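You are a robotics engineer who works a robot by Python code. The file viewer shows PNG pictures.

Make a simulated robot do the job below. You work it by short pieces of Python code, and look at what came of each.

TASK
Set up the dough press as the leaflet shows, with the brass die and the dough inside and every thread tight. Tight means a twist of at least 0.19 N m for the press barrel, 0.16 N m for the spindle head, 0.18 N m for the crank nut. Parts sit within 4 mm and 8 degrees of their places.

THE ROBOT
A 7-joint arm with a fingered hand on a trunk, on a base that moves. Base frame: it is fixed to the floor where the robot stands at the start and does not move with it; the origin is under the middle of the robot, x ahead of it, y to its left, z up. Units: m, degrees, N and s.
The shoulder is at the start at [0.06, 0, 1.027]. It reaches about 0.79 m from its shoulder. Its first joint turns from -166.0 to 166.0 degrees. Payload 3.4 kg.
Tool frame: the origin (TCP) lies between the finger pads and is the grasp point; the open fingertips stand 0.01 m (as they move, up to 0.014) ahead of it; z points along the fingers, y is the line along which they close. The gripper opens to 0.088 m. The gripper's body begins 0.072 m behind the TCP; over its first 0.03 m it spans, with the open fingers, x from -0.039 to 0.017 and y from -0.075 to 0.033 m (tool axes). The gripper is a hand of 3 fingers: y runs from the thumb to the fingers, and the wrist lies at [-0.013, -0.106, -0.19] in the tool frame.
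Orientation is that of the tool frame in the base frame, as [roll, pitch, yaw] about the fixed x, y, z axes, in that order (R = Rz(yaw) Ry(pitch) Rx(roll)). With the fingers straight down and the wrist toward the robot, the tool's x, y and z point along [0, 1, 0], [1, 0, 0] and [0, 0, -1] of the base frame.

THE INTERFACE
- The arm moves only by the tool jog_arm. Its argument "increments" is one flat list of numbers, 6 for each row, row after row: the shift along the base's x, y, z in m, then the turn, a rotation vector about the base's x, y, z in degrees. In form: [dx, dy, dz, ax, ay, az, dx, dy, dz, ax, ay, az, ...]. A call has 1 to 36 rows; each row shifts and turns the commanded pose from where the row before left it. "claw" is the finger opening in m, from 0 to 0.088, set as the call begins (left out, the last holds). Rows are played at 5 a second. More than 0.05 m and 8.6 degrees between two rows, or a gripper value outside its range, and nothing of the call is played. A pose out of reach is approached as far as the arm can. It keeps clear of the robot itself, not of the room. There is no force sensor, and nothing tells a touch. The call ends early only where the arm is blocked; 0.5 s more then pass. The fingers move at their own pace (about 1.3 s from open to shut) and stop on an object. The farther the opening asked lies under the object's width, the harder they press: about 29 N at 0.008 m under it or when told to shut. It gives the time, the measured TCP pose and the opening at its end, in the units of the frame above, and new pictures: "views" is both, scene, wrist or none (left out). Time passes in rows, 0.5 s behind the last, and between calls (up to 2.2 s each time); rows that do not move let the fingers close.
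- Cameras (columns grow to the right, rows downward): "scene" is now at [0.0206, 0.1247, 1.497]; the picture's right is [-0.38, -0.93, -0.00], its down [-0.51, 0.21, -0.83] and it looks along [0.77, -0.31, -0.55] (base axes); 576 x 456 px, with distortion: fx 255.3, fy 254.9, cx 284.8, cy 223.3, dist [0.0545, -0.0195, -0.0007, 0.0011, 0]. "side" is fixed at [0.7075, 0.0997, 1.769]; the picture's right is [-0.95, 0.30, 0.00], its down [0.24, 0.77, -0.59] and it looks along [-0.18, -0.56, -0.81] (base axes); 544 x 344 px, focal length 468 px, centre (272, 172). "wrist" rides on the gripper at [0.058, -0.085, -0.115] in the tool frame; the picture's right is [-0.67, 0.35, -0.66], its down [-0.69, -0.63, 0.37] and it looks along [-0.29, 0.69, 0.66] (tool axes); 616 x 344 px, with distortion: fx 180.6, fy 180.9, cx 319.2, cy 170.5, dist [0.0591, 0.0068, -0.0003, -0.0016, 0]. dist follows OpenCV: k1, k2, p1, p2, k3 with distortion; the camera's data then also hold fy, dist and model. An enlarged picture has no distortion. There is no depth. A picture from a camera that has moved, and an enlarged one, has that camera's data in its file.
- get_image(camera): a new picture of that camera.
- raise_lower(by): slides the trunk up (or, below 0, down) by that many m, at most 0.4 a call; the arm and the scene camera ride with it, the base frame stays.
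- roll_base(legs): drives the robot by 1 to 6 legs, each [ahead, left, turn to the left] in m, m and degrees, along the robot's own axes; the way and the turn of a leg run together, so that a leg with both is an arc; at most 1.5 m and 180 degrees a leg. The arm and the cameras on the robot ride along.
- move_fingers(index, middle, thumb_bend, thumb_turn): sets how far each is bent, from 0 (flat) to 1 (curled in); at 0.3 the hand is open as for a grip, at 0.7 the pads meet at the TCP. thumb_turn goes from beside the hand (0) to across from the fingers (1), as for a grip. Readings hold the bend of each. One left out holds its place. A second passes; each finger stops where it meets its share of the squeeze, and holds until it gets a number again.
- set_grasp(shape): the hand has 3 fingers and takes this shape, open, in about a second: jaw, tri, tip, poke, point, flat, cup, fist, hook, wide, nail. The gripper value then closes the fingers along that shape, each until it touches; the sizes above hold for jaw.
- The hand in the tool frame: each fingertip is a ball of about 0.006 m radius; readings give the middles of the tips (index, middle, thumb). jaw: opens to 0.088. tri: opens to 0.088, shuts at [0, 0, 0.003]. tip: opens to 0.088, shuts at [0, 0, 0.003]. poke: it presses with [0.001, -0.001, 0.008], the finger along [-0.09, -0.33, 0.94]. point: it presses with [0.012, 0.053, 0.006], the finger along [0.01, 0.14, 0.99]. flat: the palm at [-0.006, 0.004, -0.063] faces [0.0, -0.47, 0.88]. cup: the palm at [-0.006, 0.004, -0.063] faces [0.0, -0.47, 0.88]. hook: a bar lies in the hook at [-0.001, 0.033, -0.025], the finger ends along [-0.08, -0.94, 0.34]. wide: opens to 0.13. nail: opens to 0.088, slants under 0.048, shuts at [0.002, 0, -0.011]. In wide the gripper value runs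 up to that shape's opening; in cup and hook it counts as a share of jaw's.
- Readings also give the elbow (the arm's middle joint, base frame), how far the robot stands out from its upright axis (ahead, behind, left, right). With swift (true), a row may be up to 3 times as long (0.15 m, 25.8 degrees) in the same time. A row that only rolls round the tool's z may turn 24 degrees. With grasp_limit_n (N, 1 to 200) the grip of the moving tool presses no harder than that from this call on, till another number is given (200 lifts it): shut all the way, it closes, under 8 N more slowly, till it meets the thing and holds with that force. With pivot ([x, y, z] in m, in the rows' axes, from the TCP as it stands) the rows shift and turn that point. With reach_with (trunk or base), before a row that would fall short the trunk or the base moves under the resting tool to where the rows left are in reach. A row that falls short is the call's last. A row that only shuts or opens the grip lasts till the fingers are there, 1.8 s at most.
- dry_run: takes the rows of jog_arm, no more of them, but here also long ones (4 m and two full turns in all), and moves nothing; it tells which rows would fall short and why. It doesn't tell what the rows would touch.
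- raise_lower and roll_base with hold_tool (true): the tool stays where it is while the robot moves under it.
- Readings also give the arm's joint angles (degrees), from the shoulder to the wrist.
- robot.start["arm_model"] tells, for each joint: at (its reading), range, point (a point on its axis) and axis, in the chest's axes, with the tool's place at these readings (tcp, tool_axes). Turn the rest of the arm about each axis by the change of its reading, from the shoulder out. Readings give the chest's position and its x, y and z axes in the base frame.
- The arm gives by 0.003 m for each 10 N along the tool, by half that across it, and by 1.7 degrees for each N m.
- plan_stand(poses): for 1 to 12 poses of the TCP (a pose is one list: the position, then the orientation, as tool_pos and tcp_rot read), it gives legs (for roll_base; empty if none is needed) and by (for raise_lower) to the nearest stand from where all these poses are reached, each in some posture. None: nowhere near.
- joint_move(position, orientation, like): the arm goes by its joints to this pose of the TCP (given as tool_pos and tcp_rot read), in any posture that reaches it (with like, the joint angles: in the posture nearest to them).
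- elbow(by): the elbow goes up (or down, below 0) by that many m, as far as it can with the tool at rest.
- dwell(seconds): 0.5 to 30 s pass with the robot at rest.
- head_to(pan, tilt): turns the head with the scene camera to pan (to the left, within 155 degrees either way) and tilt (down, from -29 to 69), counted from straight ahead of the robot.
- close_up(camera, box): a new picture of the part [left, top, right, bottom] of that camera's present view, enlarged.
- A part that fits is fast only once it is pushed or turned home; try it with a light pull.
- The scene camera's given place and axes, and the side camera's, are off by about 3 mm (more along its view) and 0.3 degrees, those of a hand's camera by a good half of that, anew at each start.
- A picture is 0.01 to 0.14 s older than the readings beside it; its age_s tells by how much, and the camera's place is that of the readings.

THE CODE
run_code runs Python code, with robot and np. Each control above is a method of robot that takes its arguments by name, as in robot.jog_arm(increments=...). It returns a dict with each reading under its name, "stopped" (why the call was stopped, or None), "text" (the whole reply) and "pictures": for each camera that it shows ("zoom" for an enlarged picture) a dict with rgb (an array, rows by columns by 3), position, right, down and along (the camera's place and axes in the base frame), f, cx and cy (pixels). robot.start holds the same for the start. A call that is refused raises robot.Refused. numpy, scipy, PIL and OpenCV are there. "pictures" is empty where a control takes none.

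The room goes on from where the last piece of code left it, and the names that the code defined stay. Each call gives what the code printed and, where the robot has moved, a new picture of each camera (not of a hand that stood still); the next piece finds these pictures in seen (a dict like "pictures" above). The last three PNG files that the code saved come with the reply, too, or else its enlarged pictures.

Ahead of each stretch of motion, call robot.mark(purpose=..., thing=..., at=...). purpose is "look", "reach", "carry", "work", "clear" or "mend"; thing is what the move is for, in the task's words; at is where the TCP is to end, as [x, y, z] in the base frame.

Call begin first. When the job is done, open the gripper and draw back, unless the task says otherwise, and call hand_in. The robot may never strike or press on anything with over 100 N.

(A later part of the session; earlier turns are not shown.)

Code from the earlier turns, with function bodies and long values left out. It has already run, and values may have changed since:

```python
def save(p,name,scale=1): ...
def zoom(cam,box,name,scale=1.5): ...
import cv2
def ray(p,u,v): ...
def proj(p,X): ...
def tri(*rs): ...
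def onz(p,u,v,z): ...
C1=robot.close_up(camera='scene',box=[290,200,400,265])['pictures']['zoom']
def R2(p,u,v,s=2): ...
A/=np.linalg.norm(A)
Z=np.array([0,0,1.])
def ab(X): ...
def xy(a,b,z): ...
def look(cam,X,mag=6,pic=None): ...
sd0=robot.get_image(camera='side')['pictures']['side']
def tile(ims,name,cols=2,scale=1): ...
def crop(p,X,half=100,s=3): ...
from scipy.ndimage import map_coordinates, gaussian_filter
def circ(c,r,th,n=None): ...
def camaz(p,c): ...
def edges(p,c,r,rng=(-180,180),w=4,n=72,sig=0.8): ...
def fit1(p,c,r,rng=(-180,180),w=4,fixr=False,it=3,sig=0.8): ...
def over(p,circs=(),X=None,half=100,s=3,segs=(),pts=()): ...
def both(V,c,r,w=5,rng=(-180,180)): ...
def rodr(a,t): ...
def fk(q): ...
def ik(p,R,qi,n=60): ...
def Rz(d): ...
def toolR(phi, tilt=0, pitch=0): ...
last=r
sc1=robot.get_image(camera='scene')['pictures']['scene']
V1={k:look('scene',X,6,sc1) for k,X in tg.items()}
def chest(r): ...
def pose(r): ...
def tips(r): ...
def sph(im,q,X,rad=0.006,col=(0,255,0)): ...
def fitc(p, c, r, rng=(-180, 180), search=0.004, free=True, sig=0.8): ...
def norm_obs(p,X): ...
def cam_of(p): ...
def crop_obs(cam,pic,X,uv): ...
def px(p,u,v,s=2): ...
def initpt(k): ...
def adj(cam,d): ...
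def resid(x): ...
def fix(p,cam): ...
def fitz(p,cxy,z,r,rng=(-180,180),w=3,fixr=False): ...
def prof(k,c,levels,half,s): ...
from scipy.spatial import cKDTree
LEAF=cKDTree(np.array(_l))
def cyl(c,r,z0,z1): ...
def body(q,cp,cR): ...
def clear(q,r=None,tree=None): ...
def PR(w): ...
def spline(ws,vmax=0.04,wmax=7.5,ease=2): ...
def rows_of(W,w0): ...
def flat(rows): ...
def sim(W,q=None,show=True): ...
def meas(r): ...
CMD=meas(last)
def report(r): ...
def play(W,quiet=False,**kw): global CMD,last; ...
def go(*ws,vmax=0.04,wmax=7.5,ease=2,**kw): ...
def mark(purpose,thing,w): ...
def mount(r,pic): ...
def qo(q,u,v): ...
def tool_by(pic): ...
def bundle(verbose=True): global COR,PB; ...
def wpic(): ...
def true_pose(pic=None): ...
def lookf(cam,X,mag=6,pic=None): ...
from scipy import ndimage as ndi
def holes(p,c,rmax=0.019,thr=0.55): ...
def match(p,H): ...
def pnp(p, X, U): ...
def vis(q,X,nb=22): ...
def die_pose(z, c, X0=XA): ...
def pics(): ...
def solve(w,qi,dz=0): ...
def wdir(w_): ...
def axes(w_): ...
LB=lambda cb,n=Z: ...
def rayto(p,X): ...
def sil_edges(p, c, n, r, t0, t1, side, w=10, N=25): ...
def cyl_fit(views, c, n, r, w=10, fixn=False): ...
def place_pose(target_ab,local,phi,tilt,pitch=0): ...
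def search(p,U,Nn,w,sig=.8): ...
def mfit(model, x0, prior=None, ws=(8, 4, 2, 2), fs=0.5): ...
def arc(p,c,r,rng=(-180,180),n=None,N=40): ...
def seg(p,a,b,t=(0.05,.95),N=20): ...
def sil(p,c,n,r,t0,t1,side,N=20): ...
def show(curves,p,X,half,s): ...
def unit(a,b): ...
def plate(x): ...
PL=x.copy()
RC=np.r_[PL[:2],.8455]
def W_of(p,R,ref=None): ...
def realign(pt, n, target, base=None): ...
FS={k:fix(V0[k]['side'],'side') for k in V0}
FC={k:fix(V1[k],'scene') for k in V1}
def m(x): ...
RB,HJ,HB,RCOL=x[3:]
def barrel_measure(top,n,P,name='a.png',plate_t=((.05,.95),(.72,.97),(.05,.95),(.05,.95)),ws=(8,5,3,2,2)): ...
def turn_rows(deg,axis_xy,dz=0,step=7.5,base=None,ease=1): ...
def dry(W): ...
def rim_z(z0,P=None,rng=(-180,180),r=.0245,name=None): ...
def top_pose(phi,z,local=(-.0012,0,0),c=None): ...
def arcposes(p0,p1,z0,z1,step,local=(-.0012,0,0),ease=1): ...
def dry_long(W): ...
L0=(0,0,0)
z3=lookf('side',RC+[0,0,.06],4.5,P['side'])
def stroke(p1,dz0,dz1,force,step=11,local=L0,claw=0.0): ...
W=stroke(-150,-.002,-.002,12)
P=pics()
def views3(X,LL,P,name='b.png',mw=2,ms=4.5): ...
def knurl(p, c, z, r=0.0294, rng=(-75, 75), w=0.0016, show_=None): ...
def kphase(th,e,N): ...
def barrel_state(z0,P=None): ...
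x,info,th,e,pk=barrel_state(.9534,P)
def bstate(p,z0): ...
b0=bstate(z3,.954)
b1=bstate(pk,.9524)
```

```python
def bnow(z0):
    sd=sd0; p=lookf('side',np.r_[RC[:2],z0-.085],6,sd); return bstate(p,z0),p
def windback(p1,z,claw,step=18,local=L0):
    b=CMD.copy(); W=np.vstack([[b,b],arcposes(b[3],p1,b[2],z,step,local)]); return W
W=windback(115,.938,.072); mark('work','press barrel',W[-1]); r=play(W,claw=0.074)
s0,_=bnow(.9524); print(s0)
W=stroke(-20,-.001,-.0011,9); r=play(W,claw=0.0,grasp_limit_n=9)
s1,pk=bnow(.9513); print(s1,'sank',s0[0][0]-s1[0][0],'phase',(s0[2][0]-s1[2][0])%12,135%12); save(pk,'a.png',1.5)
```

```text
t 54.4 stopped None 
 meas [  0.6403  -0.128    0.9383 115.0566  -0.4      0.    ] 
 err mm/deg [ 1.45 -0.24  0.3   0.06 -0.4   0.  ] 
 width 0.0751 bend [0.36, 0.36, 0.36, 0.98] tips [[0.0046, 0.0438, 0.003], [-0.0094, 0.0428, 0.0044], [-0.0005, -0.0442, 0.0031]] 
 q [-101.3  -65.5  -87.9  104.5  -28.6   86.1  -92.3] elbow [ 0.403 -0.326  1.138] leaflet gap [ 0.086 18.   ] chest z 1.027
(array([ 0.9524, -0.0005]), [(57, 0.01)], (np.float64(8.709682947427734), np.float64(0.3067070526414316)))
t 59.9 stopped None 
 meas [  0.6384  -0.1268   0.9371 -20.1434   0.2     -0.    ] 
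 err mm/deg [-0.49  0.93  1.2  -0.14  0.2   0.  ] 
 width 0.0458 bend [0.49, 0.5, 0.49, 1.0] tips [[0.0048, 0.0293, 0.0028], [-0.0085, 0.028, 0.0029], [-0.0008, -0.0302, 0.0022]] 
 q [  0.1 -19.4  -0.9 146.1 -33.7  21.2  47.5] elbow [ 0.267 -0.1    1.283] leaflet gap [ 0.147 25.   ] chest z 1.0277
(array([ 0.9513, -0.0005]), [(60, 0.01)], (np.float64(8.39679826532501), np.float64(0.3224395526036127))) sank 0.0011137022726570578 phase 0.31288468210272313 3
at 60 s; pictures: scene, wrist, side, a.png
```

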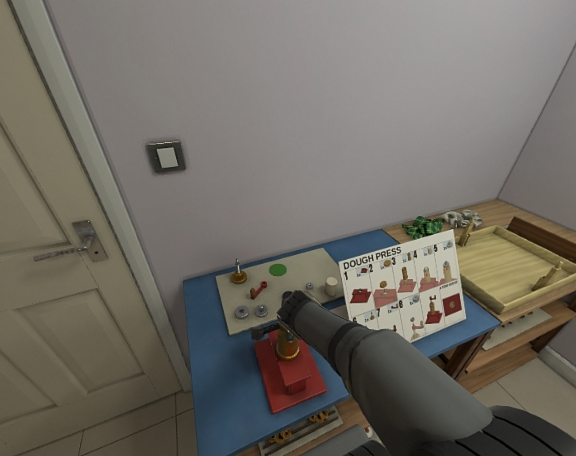

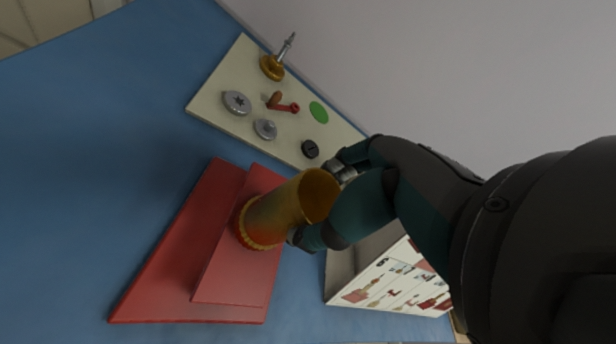

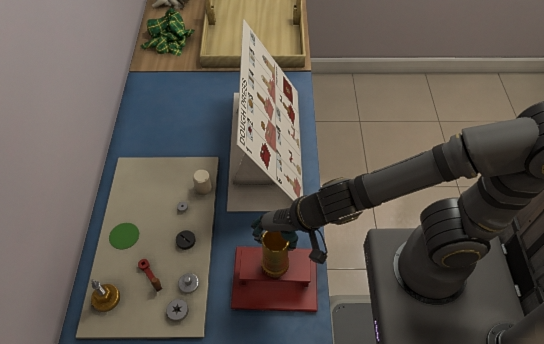

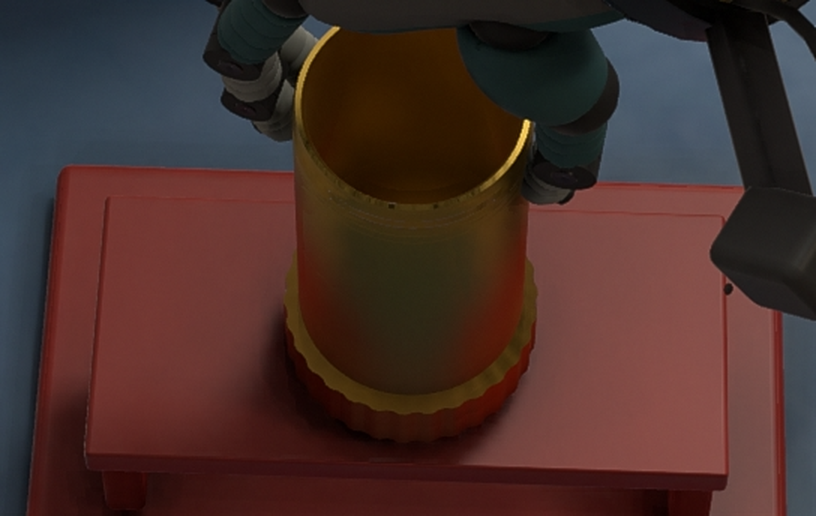

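```python
W=arcposes(CMD[3],-155,CMD[2],CMD[2]-.0011,11,L0); r=play(W)
s2,pk=bnow(.9503); print(s2,'sank',s1[0][0]-s2[0][0],'phase',(s1[2][0]-s2[2][0])%12,135%12); save(pk,'a.png',1.5)
```

```text
t 63.2 stopped None 
 meas [   0.6389   -0.125     0.9344 -154.7434   -0.3       0.2   ] 
 err mm/deg [ 0.08  2.79 -0.4   0.26 -0.3   0.2 ] 
 width 0.0466 bend [0.47, 0.48, 0.5, 1.0] tips [[0.0052, 0.0308, 0.0028], [-0.0093, 0.0299, 0.0027], [-0.0008, -0.0291, 0.0035]] 
 q [  7.9  22.1  14.1  99.7 -15.8  94.6 165.6] elbow [ 0.453 -0.109  1.255] leaflet gap [ 0.149 22.   ] chest z 1.0263
(array([ 0.9502, -0.0005]), [(60, 0.01)], (np.float64(4.832183384013743), np.float64(0.28547696284349555))) sank 0.001110351480113625 phase 3.5646148813112672 3
at 63 s; pictures: scene, wrist, side, a.png
```

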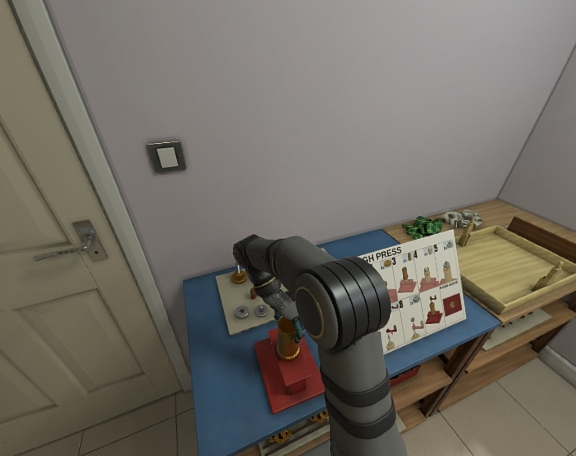

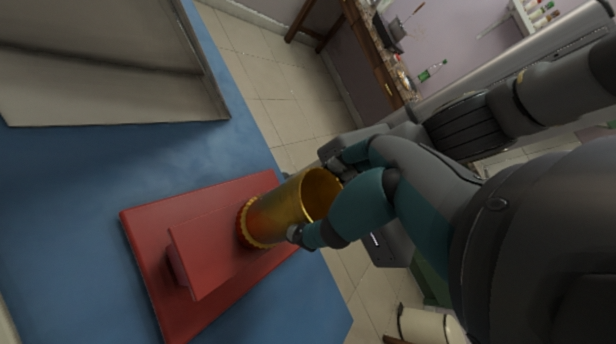

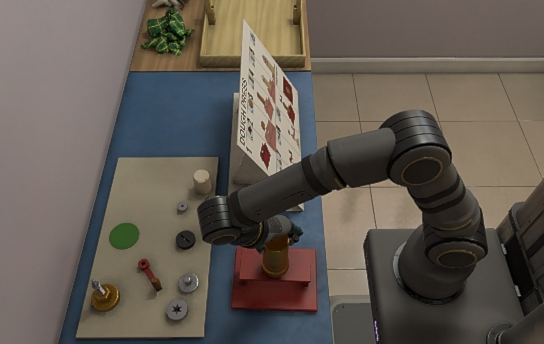

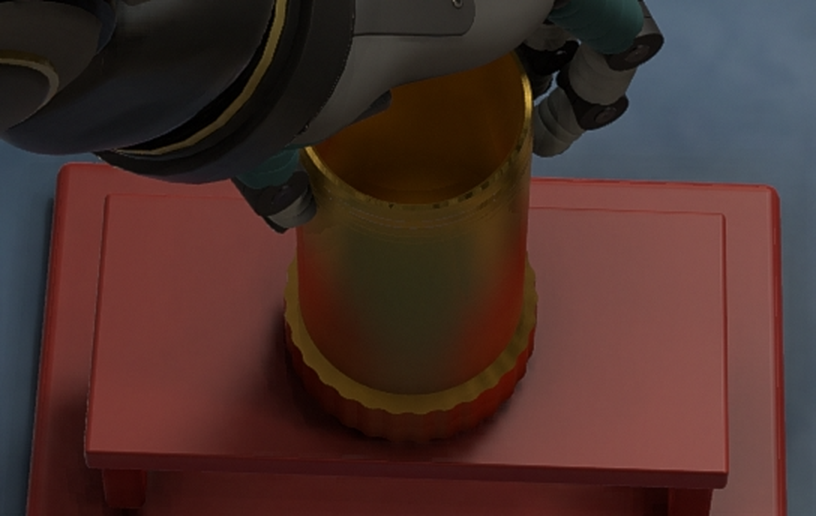

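```python
W=windback(115,.937,.072); mark('work','press barrel',W[-1]); r=play(W,claw=0.074,quiet=True)
sp,_=bnow(.9502); print(sp)
W=stroke(-20,-.001,-.0011,9); r=play(W,claw=0.0,grasp_limit_n=9)
s1,pk=bnow(.9493); print(s1,'sank',sp[0][0]-s1[0][0],'phase',(sp[2][0]-s1[2][0])%12,135%12); save(pk,'a.png',1.5)
```

```text
(array([ 0.9501, -0.0005]), [(57, 0.01)], (np.float64(4.421985781822929), np.float64(0.2718007126399947)))
t 73.9 stopped None 
 meas [  0.6372  -0.1259   0.9342 -19.7434   0.1      0.1   ] 
 err mm/deg [-1.61  1.84 -0.7   0.26  0.1   0.1 ] 
 width 0.0464 bend [0.48, 0.49, 0.49, 1.0] tips [[0.0051, 0.0302, 0.0029], [-0.0092, 0.0287, 0.0032], [-0.0004, -0.0304, 0.0032]] 
 q [  7.4 -19.4   5.7 146.2 -27.3  19.9  41.6] elbow [ 0.268 -0.088  1.282] leaflet gap [ 0.148 25.   ] chest z 1.0258
(array([ 0.949 , -0.0005]), [(60, 0.01)], (np.float64(3.2348399445322302), np.float64(0.268292704014097))) sank 0.0010986013520812854 phase 1.1871458372906991 3
at 74 s; pictures: scene, wrist, side, a.png
```

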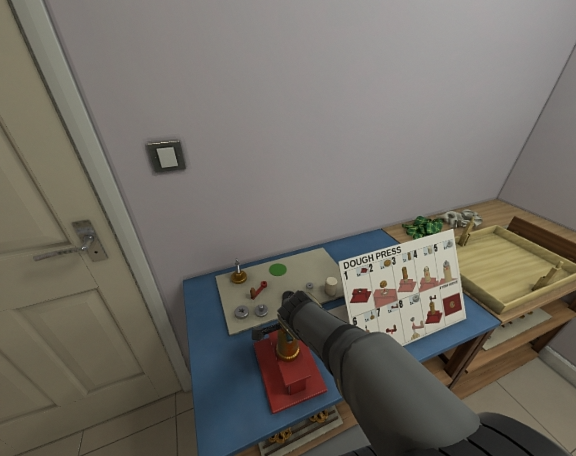

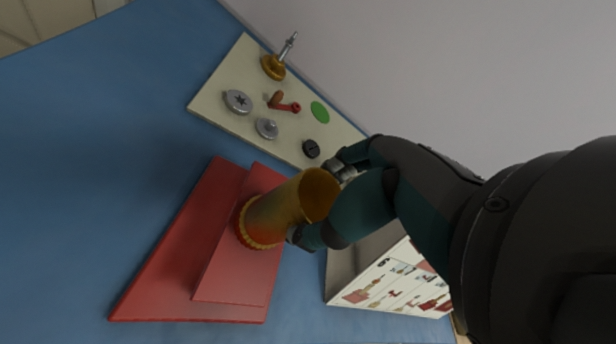

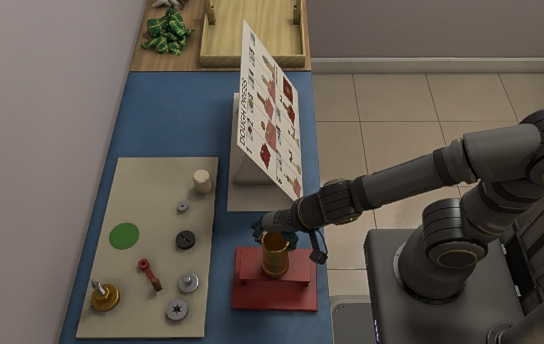

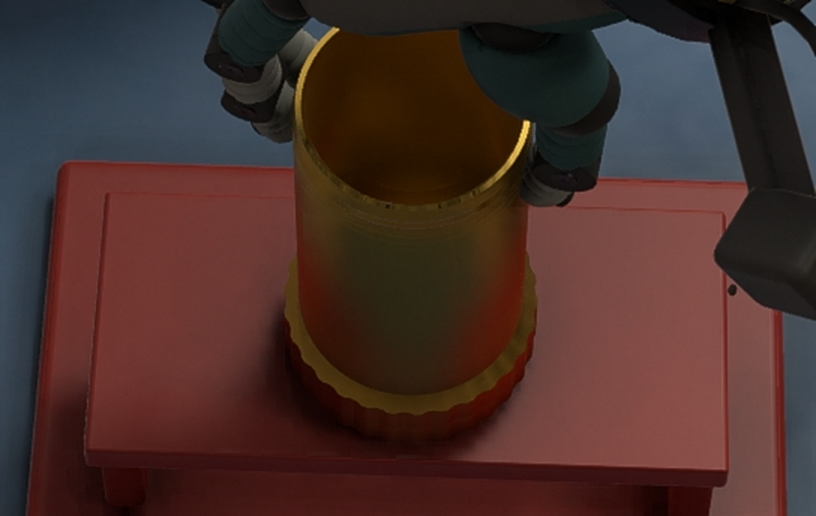

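```python
W=arcposes(CMD[3],-150,CMD[2],CMD[2]-.0008,9,L0); r=play(W)
s2,pk=bnow(.9483); print(s2,'sank',s1[0][0]-s2[0][0],'phase',(s1[2][0]-s2[2][0])%12,130%12); save(pk,'a.png',1.5)
def stand_check():
    p=lookf('side',np.r_[PL[:2],.80],4.5,sd0); 
    def m(x):
        K=plate([x[0],x[1],PL[2],x[2],PL[4],PL[5]]); return [seg(p,K[3],K[0],(.03,.97),40),seg(p,K[2],K[3],(.03,.97)),seg(p,K[0],K[1],(.03,.97))]
    x,info=mfit(m,[PL[0],PL[1],PL[3]],ws=(6,3,2)); return ab(np.r_[x[:2]-PL[:2],0])[:2]*1000,(x[2]-PL[3])*1000,info
print(stand_check())
```

```text
t 77.6 stopped None 
 meas [   0.6404   -0.1257    0.9325 -149.7434   -0.1       0.5   ] 
 err mm/deg [ 1.56  2.1  -1.6   0.26 -0.1   0.5 ] 
 width 0.0474 bend [0.47, 0.48, 0.5, 1.0] tips [[0.0042, 0.0315, 0.0028], [-0.0088, 0.0302, 0.0033], [0.0003, -0.0293, 0.0025]] 
 q [ 19.8  23.   29.5 101.3 -22.   94.6 166.6] elbow [ 0.445 -0.128  1.254] leaflet gap [ 0.154 25.   ] chest z 1.0255
(array([ 0.948 , -0.0005]), [(60, 0.0)], (np.float64(4.9338878100548165), np.float64(0.28641287077384403))) sank 0.0010723669426084825 phase 10.300952134477413 10
(array([ 0.0753, -0.0887]), np.float64(-0.03977048939082925), [(39, 0.04), (20, 0.15), (3, 0.11)])
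at 78 s; pictures: scene, wrist, side, a.png
```

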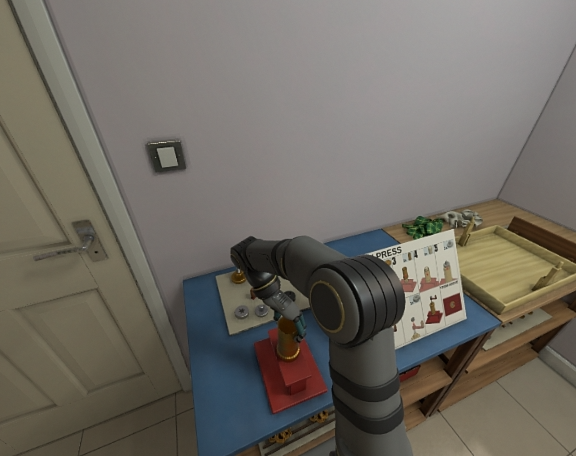

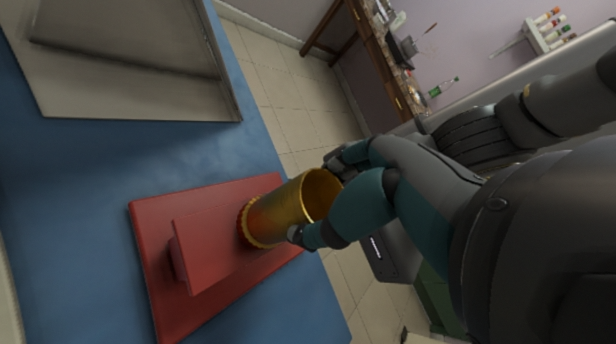

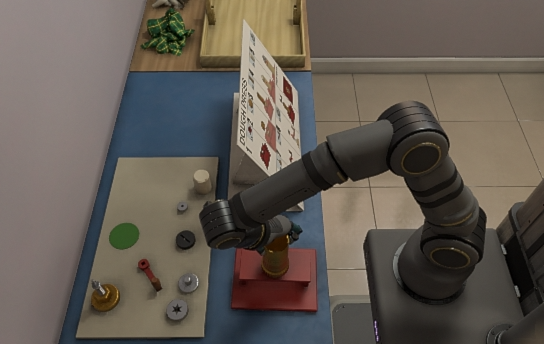

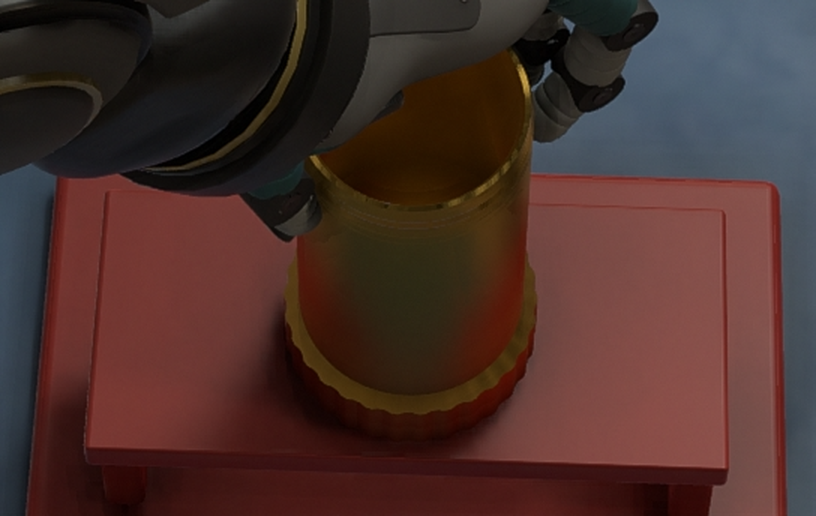

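```python
W=windback(55,.9365,.072); mark('work','press barrel',W[-1]); r=play(W,claw=0.074,quiet=True)
sp,_=bnow(.948); print(sp)
W=stroke(-15,-.0005,-.0005,9,step=8); r=play(W,claw=0.0,grasp_limit_n=9)
s1,pk=bnow(.9476); print(s1,'sank',sp[0][0]-s1[0][0],'phase',(sp[2][0]-s1[2][0])%12,70%12); save(pk,'a.png',1.5); print(stand_check())
```

```text
(array([ 0.948 , -0.0005]), [(59, 0.01)], (np.float64(3.884492805064536), np.float64(0.266103648210086)))
t 86.6 stopped None 
 meas [  0.6368  -0.1295   0.9336 -14.6434  -0.1     -0.1   ] 
 err mm/deg [-2.05 -1.76 -1.9   0.36 -0.1  -0.1 ] 
 width 0.0439 bend [0.48, 0.51, 0.5, 1.0] tips [[0.0038, 0.0307, 0.0042], [-0.0096, 0.0264, 0.0028], [-0.0048, -0.0292, 0.0022]] 
 q [  7.5 -19.6   3.2 146.7 -18.4  17.2  26.3] elbow [ 0.267 -0.088  1.284] leaflet gap [ 0.15 25.  ] chest z 1.0267
(array([ 0.9476, -0.0005]), [(60, 0.01)], (np.float64(7.755594972595953), np.float64(0.30549849340785395))) sank 0.0003234492282896406 phase 8.128897832468583 10
(array([ 0.0748, -0.0317]), np.float64(-0.0020503836053484097), [(39, 0.02), (20, 0.03), (5, 0.28)])
at 87 s; pictures: scene, wrist, side, a.png
```

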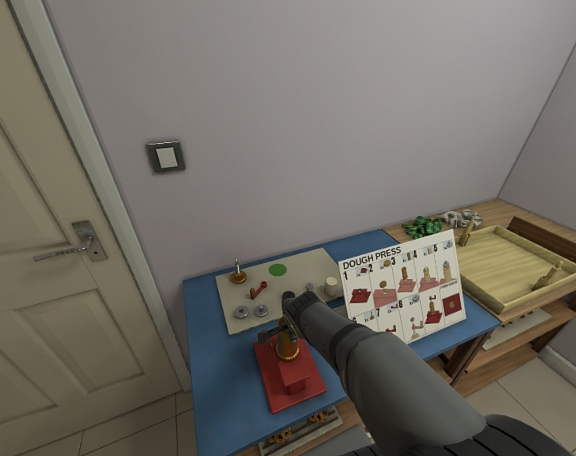

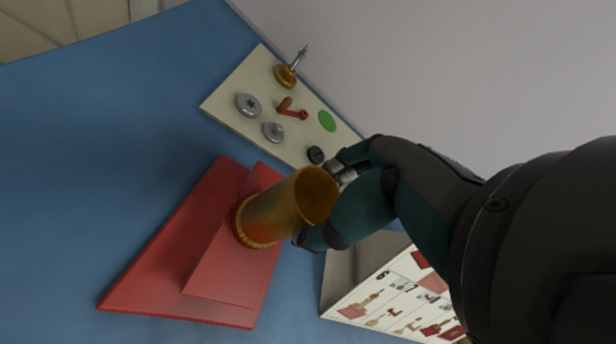

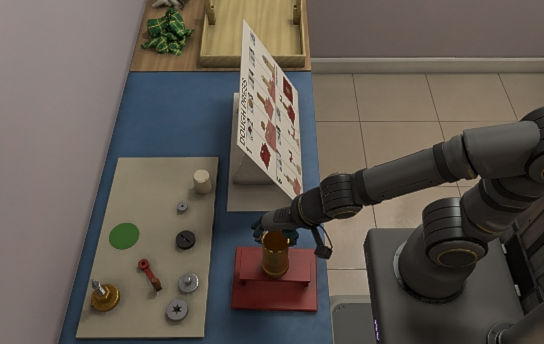

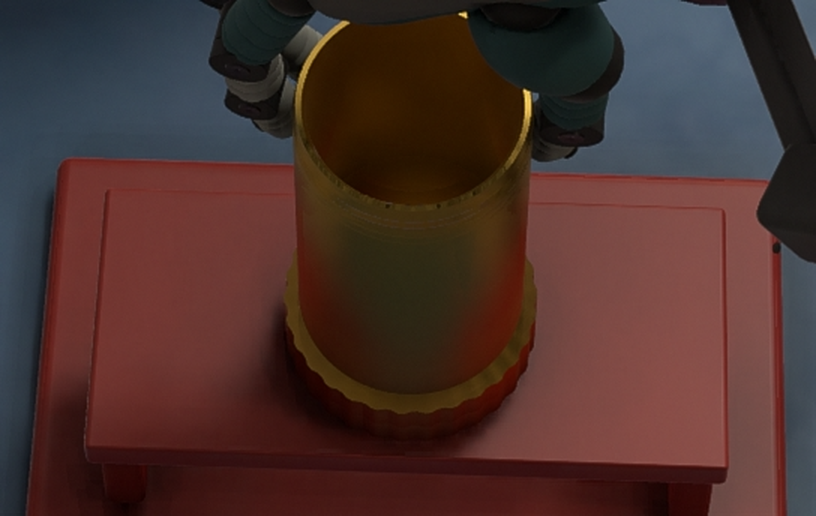

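```python
b=CMD.copy(); W=np.vstack([[b,b],arcposes(b[3],-38,b[2],b[2],5,L0)])
r=play(W,claw=0.0,grasp_limit_n=17)
s2,pk=bnow(.9476); print(s2,'sank',s1[0][0]-s2[0][0],'phase',(s1[2][0]-s2[2][0])%12); save(pk,'a.png',1.5); print(stand_check()); print(true_pose())
```

```text
t 88.6 stopped None 
 meas [  0.6347  -0.1313   0.9334 -37.4434  -0.2      0.3   ] 
 err mm/deg [-4.11 -3.56 -2.1   0.56 -0.2   0.3 ] 
 width 0.0382 bend [0.5, 0.54, 0.54, 1.0] tips [[0.004, 0.0283, 0.0035], [-0.0106, 0.0246, 0.0035], [-0.0081, -0.0276, 0.0011]] 
 q [ 27.8 -18.8  30.9 143.8 -31.2  27.9  66.3] elbow [ 0.28  -0.061  1.283] leaflet gap [ 0.131 25.   ] chest z 1.0253
(array([ 0.9475, -0.0005]), [(60, 0.01)], (np.float64(1.4891841200095566), np.float64(0.2602892183019176))) sank 9.003735385282319e-05 phase 6.266410852586397
(array([ 0.0752, -0.0489]), np.float64(-0.029516737976539517), [(40, 0.04), (13, 0.04), (4, 0.26)])
[  0.6364  -0.1319   0.9341 -37.555   -0.1465   0.2912]
at 89 s; pictures: scene, wrist, side, a.png
```

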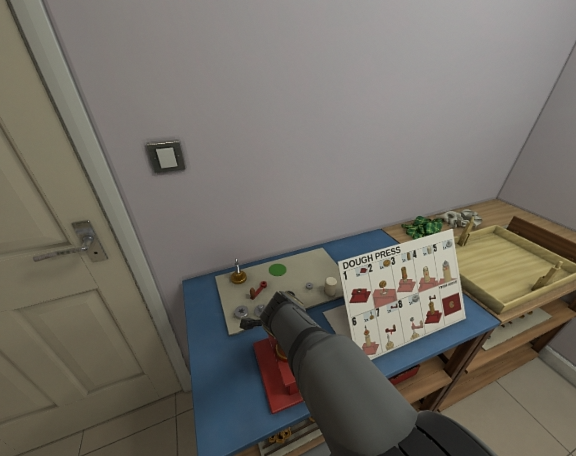

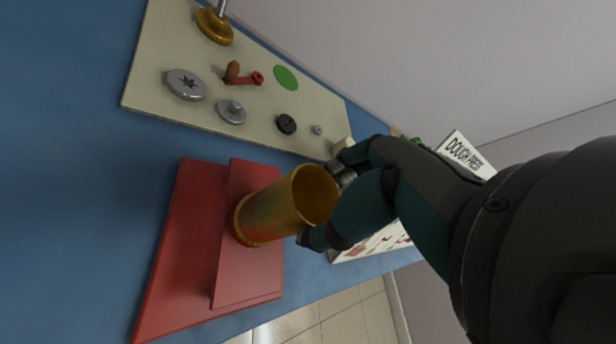

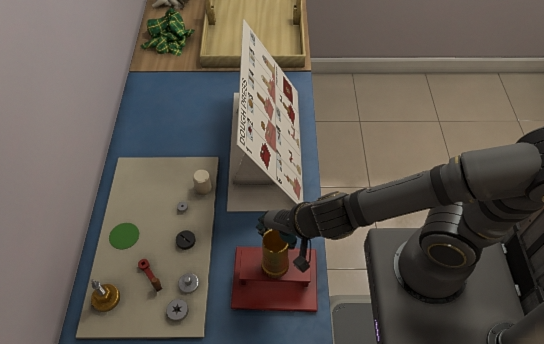

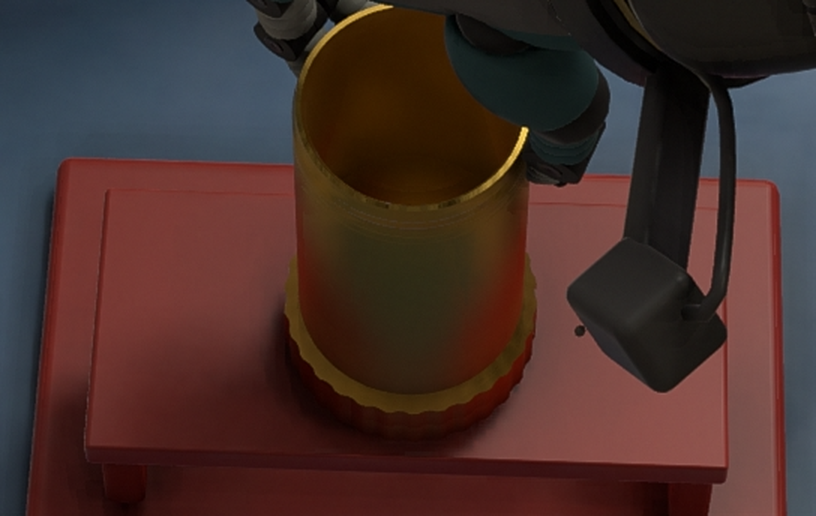

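```python
b=CMD.copy(); r=play(arcposes(b[3],-52,b[2],b[2],5,L0))
p_=lookf('side',np.r_[RC[:2],.9476-.085],6,sd0); s3=bstate(p_,.9475); print(s3,'sank',s2[0][0]-s3[0][0],'phase',(s2[2][0]-s3[2][0])%12); save(p_,'a.png',1.5); print(true_pose())
```

```text
t 89.8 stopped None 
 meas [  0.6351  -0.131    0.9329 -51.5434  -0.3     -0.    ] 
 err mm/deg [-3.78 -3.25 -2.6   0.46 -0.3   0.  ] 
 width 0.0357 bend [0.51, 0.54, 0.56, 1.0] tips [[0.0051, 0.0264, 0.0029], [-0.0104, 0.0243, 0.0023], [-0.0137, -0.0243, 0.0003]] 
 q [ 34.  -15.6  41.4 140.  -36.1  37.9  85.8] elbow [ 0.295 -0.053  1.283] leaflet gap [ 0.124 25.   ] chest z 1.0253
(array([ 0.9475, -0.0005]), [(44, 0.01)], (np.float64(1.7257699438166867), np.float64(0.2493707683767343))) sank 1.368201562346183e-05 phase 11.76341417619287
[  0.6351  -0.1307   0.9331 -51.449   -0.2084   0.1215]
at 90 s; pictures: scene, wrist, side, a.png
```

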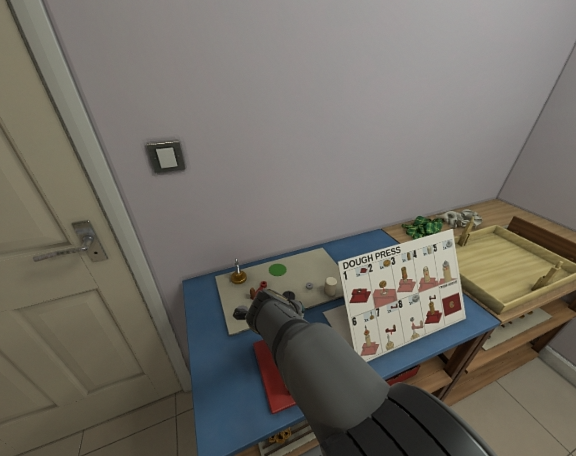

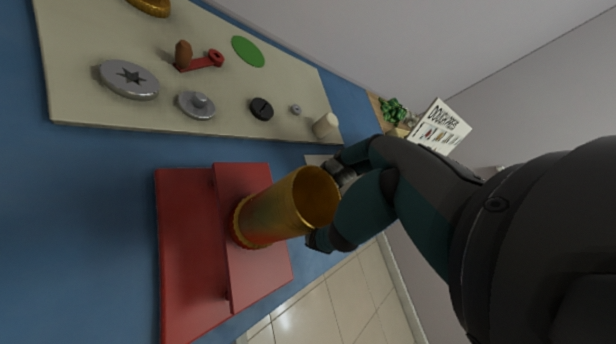

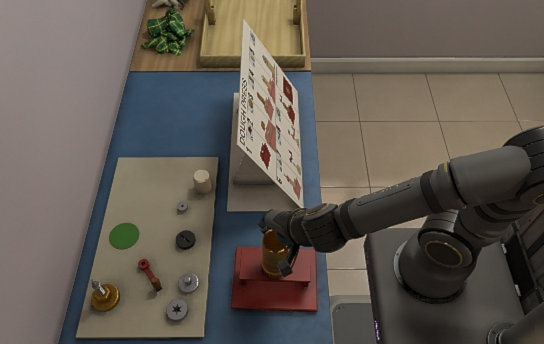

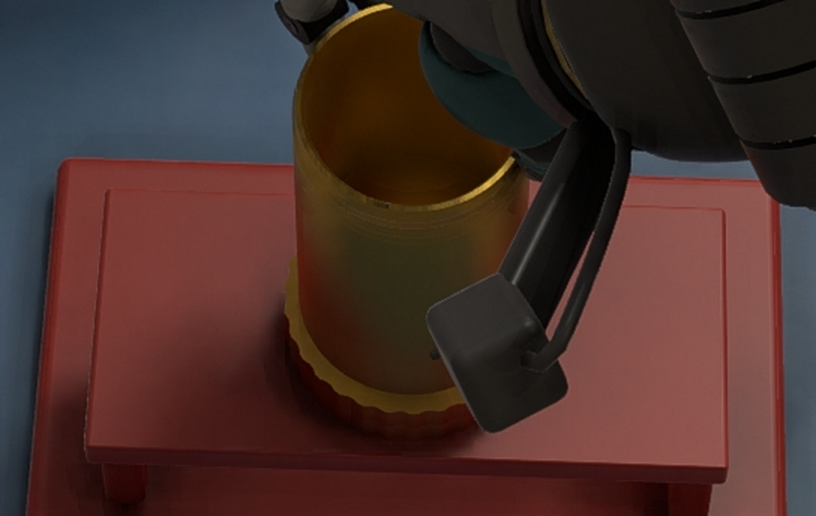

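```python
mark('clear','press barrel',CMD)
r=play([CMD,CMD],claw=0.076); print(true_pose())
s4,_=bnow(.9475); print(s4)
def m(x):
    c=x[:3]; out=[]
    for p in (FS['dough'],FC['dough']):
        out+=[arc(p,c,x[3],(-100,100)),sil(p,c,Z,x[4],-.05,-.008,-1),sil(p,c,Z,x[4],-.05,-.008,1),arc(p,c-Z*x[5],x[6],(-80,80))]
    return out
x,info=mfit(m,[*xy(.8205,-.3735,.8315),.0165,.0202,.004,.0195],ws=(6,3,2)); print(ab(x[:3]),x[3:],info); DG=x.copy()
tile([show(m(x),p,x[:3]-[0,0,.025],(110,130),3) for p in (FS['dough'],FC['dough'])],'a.png')
```

```text
t 91.4 stopped None 
 meas [  0.6397  -0.1264   0.9344 -51.8434  -0.2     -0.    ] 
 err mm/deg [ 0.85  1.35 -1.1   0.16 -0.2   0.  ] 
 width 0.0758 bend [0.35, 0.35, 0.36, 0.98] tips [[0.0047, 0.0429, 0.0045], [-0.0086, 0.0433, 0.0031], [0.0, -0.045, 0.0023]] 
 q [ 33.8 -15.2  41.8 139.1 -36.   38.7  86.3] elbow [ 0.297 -0.056  1.285] leaflet gap [ 0.128 25.   ] chest z 1.026
[  0.6403  -0.1277   0.9353 -51.6996  -0.1219   0.0925]
(array([ 0.9476, -0.0005]), [(38, 0.01)], (np.float64(2.0410868589552527), np.float64(0.16780171472478025)))
[ 0.8202 -0.3709  0.8305] [0.0166 0.0206 0.0026 0.0202] [(40, 0.24), (19, 0.2), (20, 0.28), (32, 0.26), (37, 0.23), (18, 0.26), (19, 0.28), (40, 0.22)]
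at 91 s; pictures: scene, wrist, side, a.png
```

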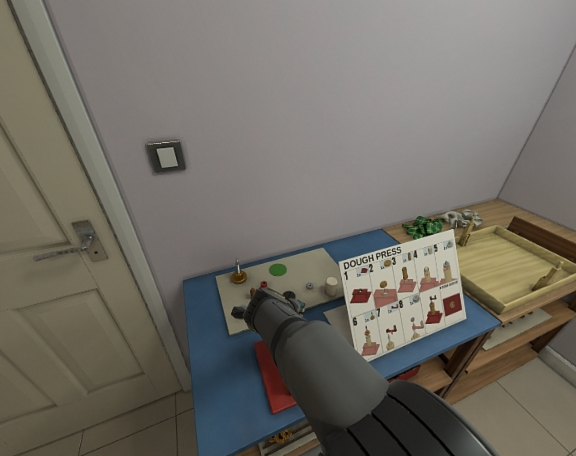

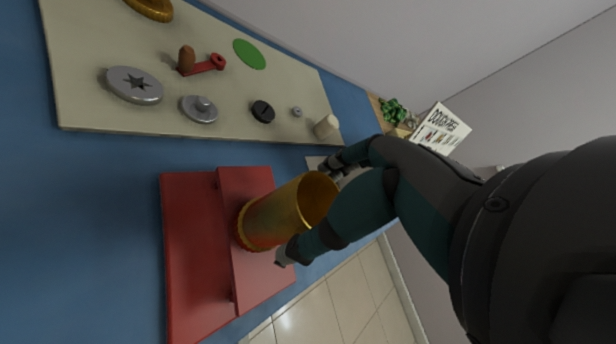

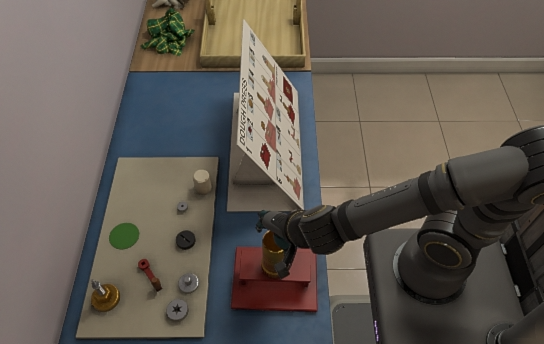

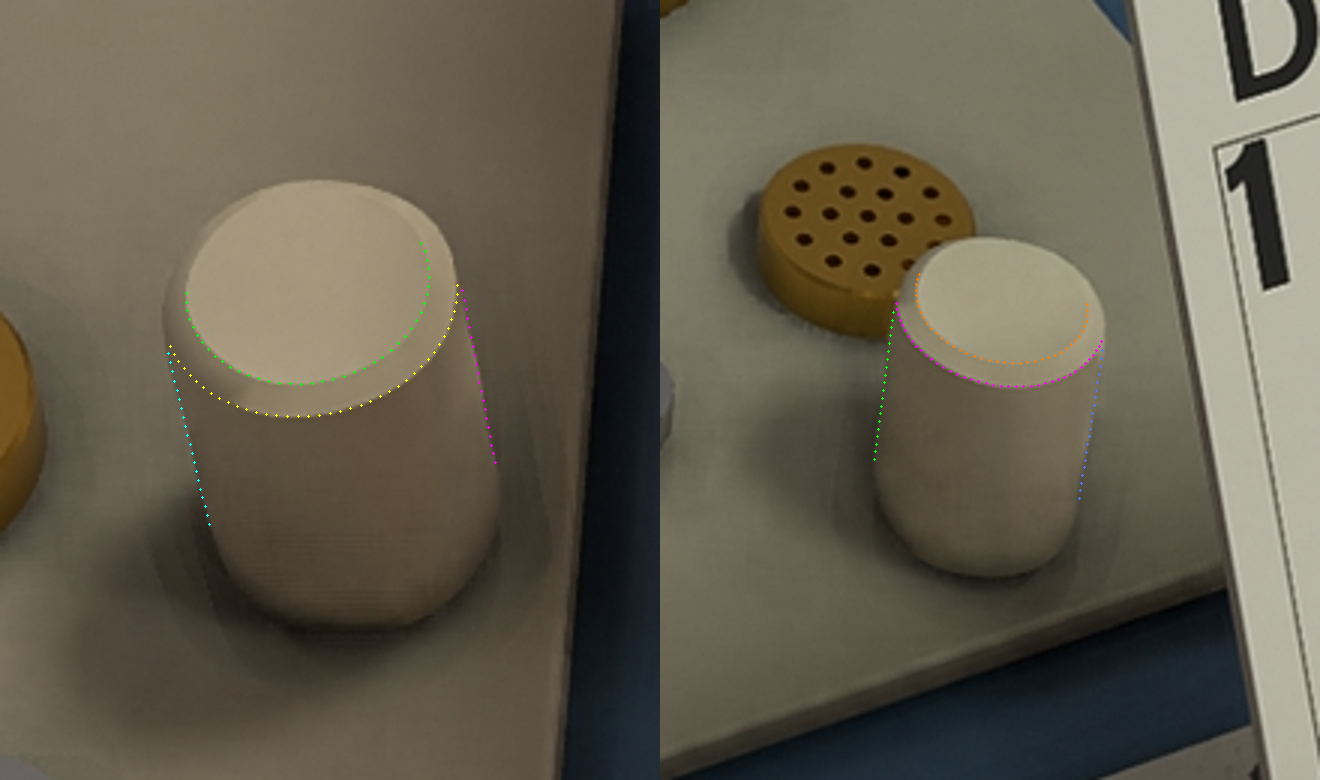

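```python
def press_tree(level):
    pts=[cyl(RC,.03,.83,.948)]
    if level>=1: pts+=[cyl(RC,.031,.94,.955),cyl(RC,.018,.955,.975),cyl(RC,.008,.975,1.047)]
    return cKDTree(np.vstack(pts))
def check(W,trees,q=None):
    qs=sim(W,q,show=False); cp,cR=chest(last)
    print(len(W),'q end',qs[-1].round(0),'leaflet',min((round(clear(x)[0],3),clear(x)[1],i) for i,x in enumerate(qs)),end=' ')
    for t in trees:
        d=[]
        for i,x in enumerate(qs):
            C,rad=body(x,cp,cR); dd=(t.query(C[:23])[0]-rad[:23]); d.append((round(float(dd.min()),3),int(dd.argmin()),i))
        print('obst',min(d),end=' ')
    print(dry_long(W)[:300]); return qs
DA=ab(DG[:3])
for phi in (-90,-100,-110):
    gD=top_pose(phi,.8245,(-.001,-.001,0),DA)
    ws=[CMD+[0,0,.035,-3,0,0],[.77,-.18,.965,phi*.8,0,0],[.835,-.29,.895,phi,0,0],gD+[.002,.006,.033,0,0,0],gD]
    W=spline([CMD,*ws],vmax=.035,ease=3); check(W,[press_tree(0)])
```

```text
16 q end [ 36.  59.  30.  67. -70.  65. 105.] leaflet (0.019, 13, 15) obst (0.069, 21, 0) every row is in reach
17 q end [ 34.  63.  30.  59. -68.  73. 109.] leaflet (0.023, 13, 16) obst (0.069, 21, 0) every row is in reach
17 q end [ 31.  69.  31.  48. -67.  81. 112.] leaflet (0.024, 12, 16) obst (0.069, 21, 0) every row is in reach
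at 91 s; pictures: scene, wrist, side
```

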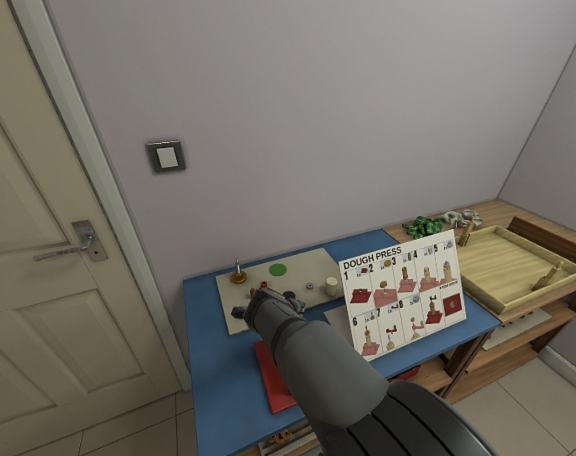

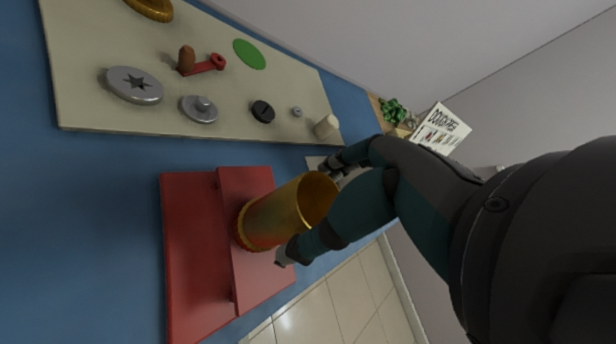

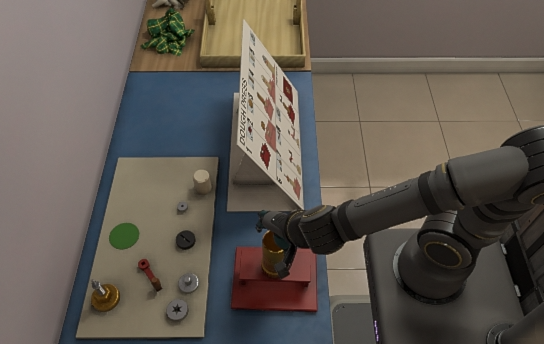

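```python
print(max(ab(x)[1] for x in LEAF.data))
Xg=xy(.717,-.31,1.03); za_=lookf('side',Xg,6,sd0); zb_=fix(V1['dough'],'scene')
zb_=fix(robot.close_up(camera='side',box=[200,100,290,157])['pictures']['zoom'],'side')
qa=crop(za_,Xg,60,4); qb=crop(fix(sc1,'scene'),Xg,15,16); qc=crop(fix(C1,'scene'),Xg,60,4)
tile([over(za_,[],X=Xg,half=60,s=4,pts=[Xg]),over(fix(C1,'scene'),[],X=Xg,half=60,s=4,pts=[Xg])],'a.png')
```

```text
-0.30999999999999955
at 91 s; pictures: a.png
```

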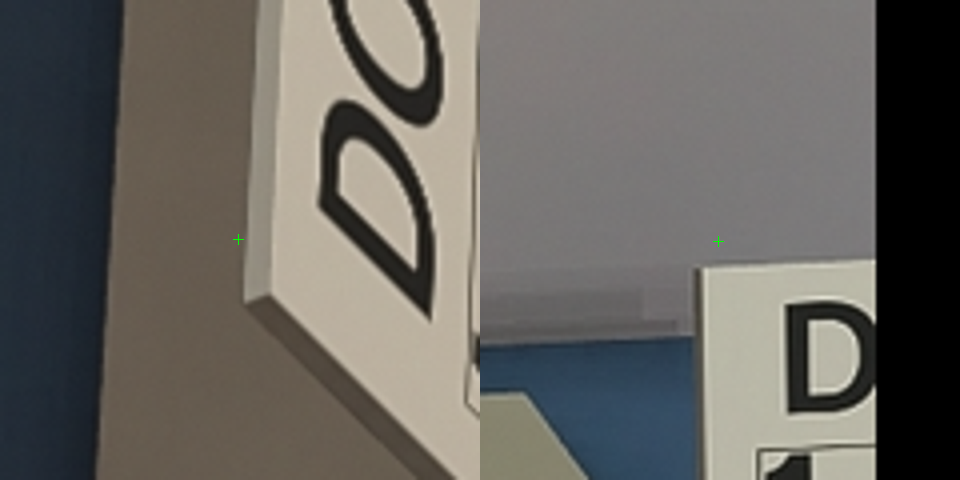

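```python
X,e=tri(ray(qa,269,294),ray(qc,222,268)); print(ab(X),e)
gD=place_pose([DA[0],DA[1],.8245],np.array([-.001,-.001,0]),-103,0,4); print(gD,wdir(gD))
ws=[CMD+[0,0,.035,-3,0,0],[.77,-.17,.965,-85,0,2],[.835,-.27,.905,-103,0,4],gD+[.004,.025,.04,0,0,0]]
W=spline([CMD,*ws],vmax=.035,ease=3); qs=check(W,[press_tree(0)]); W2=spline([W[-1],gD+[0,0,.02,0,0,0],gD]); print([np.round(clear(x),3) for x in sim(W2,qs[-1],show=False)])
mark('reach','dough',gD)
r=play(W,claw=0.062)
```

```text
[ 0.7145 -0.3069  1.0265] [5.465904408126349e-05, 5.4659044081063235e-05]
[   0.821    -0.3721    0.8244 -103.        0.        4.    ] (np.float64(85.00100293713565), np.float64(0.09339722220745689), np.float64(0.19693135576624388))
15 q end [ 34.  60.  34.  57. -64.  79. 108.] leaflet (0.05, 13, 14) obst (0.069, 21, 0) every row is in reach
[array([ 0.043, 13.   ]), array([ 0.029, 13.   ]), array([ 0.019, 13.   ]), array([ 0.016, 13.   ])]
t 94.9 stopped None 
 meas [   0.8252   -0.3461    0.8629 -102.6434   -0.1       4.1   ] 
 err mm/deg [ 0.23  0.98 -1.53  0.36 -0.1   0.1 ] 
 width 0.0614 bend [0.42, 0.42, 0.43, 0.99] tips [[0.0059, 0.036, 0.0048], [-0.0095, 0.0378, 0.0037], [-0.0003, -0.0377, 0.0025]] 
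 q [ 31.2  59.   29.2  56.1 -59.9  77.6 106.6] elbow [ 0.534 -0.212  1.134] leaflet gap [ 0.053 13.   ] chest z 1.0261
at 95 s; pictures: scene, wrist, side
```

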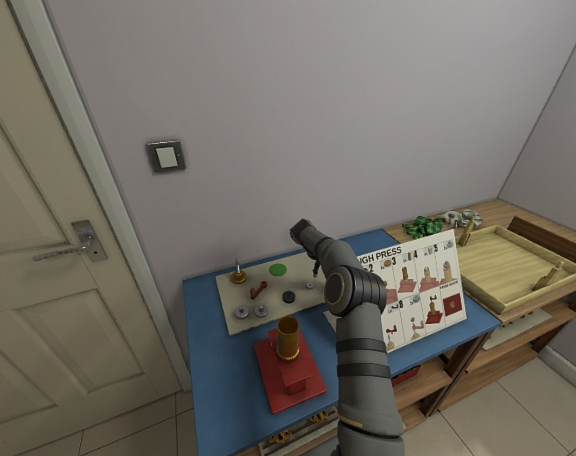

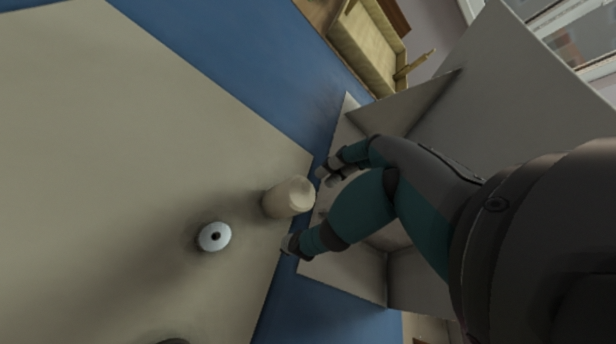

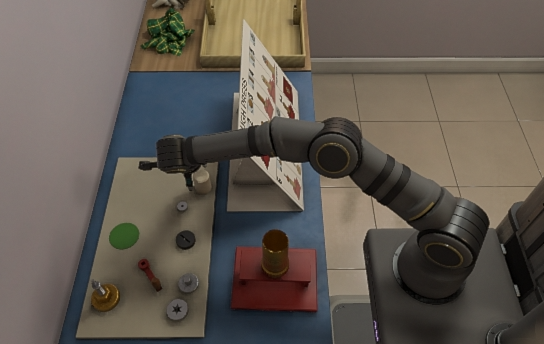

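```python
_l=[xy(.566+.150*t,b,.765+.262*t) for t in np.linspace(0,1,40) for b in np.arange(-.307,-.735,-.01)]
_l+=[xy(a,b,z) for b in np.arange(-.66,-.37,.02) for a,z in zip(np.linspace(.76,.70,20),np.linspace(.765,1.0,20))]
LEAF=cKDTree(np.array(_l))
for pt in (0,-4,-7):
    g=place_pose([DA[0],DA[1],.8235],np.array([-.001,-.001,0]),-103,0,pt); W2=spline([CMD,g+[0,0,.02,0,0,0],g]); print(pt,[round(clear(x)[0],3) for x in sim(W2,show=False)])
P=pics(); zw=lookf('wrist',DG[:3]-[0,0,.02],4,P['wrist']); zs=lookf('scene',RC+[0,0,.06],4.5,P['scene']); z3=lookf('side',RC+[0,0,.06],4.5,P['side'])
def dough_model(p,c,n=Z): return [arc(p,c,DG[3],(-100,100),n),sil(p,c,n,DG[4],-.05,-.008,-1),sil(p,c,n,DG[4],-.05,-.008,1),arc(p,c-n*DG[5],DG[6],(-80,80),n)]
x,info=mfit(lambda x:dough_model(zw,x),DG[:3],ws=(8,4,2)); print(ab(x),DA,info,true_pose(P['wrist']))
LL=[(np.r_[RC[:2],.9476],.0245)]
print(rim_z(.9476,P))
tile([show(dough_model(zw,x),zw,x-[0,0,.02],(170,170),1.6),over(zs,LL,X=RC+[0,0,.06],half=(170,170),s=1.6),over(z3,LL,X=RC+[0,0,.06],half=(170,170),s=1.6)],'a.png',3)
```

```text
0 [0.052, 0.04, 0.031, 0.028]
-4 [0.055, 0.049, 0.04, 0.036]
-7 [0.057, 0.056, 0.051, 0.044, 0.042]
[ 0.8207 -0.3709  0.8312] [ 0.8202 -0.3709  0.8305] [(38, 0.41), (19, 0.39), (20, 0.27), (20, 0.77)] [   0.826    -0.3477    0.8639 -102.7717   -0.0455    4.0111]
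(array([ 0.948 , -0.0007]), [(35, 0.15)])
at 95 s; pictures: a.png
```

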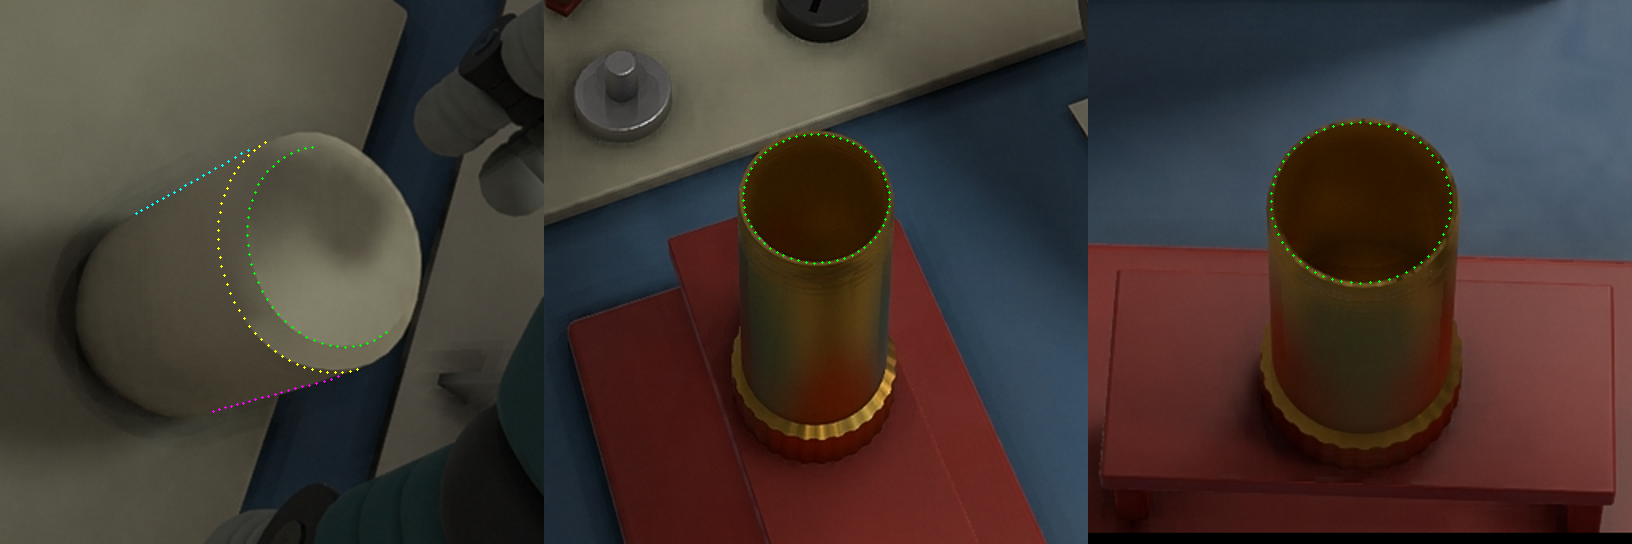

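```python
gD=place_pose([DA[0],DA[1]+.0005,.8245],np.array([-.001,-.0005,0]),-103,0,0)
r=go(gD+[0,0,.022,0,0,0],gD,vmax=.02,quiet=True)
r=play([CMD,CMD],claw=0.0,grasp_limit_n=8)
w=wpic(); p,R=tool_by(w); zw=lookf('wrist',DG[:3]-[0,0,.02],3,w)
x,info=mfit(lambda x:dough_model(zw,x),DG[:3],ws=(10,6,3,2)); print(ab(x),info,R.T@(x-p))
tile([show(dough_model(zw,x),zw,x-[0,0,.02],(220,170),2.2)],'a.png',1)
```

```text
t 99.0 stopped None 
 meas [   0.8226   -0.3715    0.823  -102.7434    0.        0.2   ] 
 err mm/deg [ 1.53 -0.45 -1.5   0.26  0.    0.2 ] 
 width 0.0361 bend [0.55, 0.54, 0.53, 1.0] tips [[0.0051, 0.0214, 0.0036], [-0.009, 0.0237, 0.0031], [0.0015, -0.0265, 0.0016]] 
 q [ 30.3  63.9  25.   54.9 -63.   73.6 108.8] elbow [ 0.541 -0.212  1.112] leaflet gap [ 0.028 12.   ] chest z 1.0261
[ 0.8196 -0.3727  0.8301] [(30, 0.7), (3, 0.39), (19, 0.72), (11, 1.0)] [-0.003   0.0013 -0.0062]
at 99 s; pictures: scene, wrist, side, a.png
```

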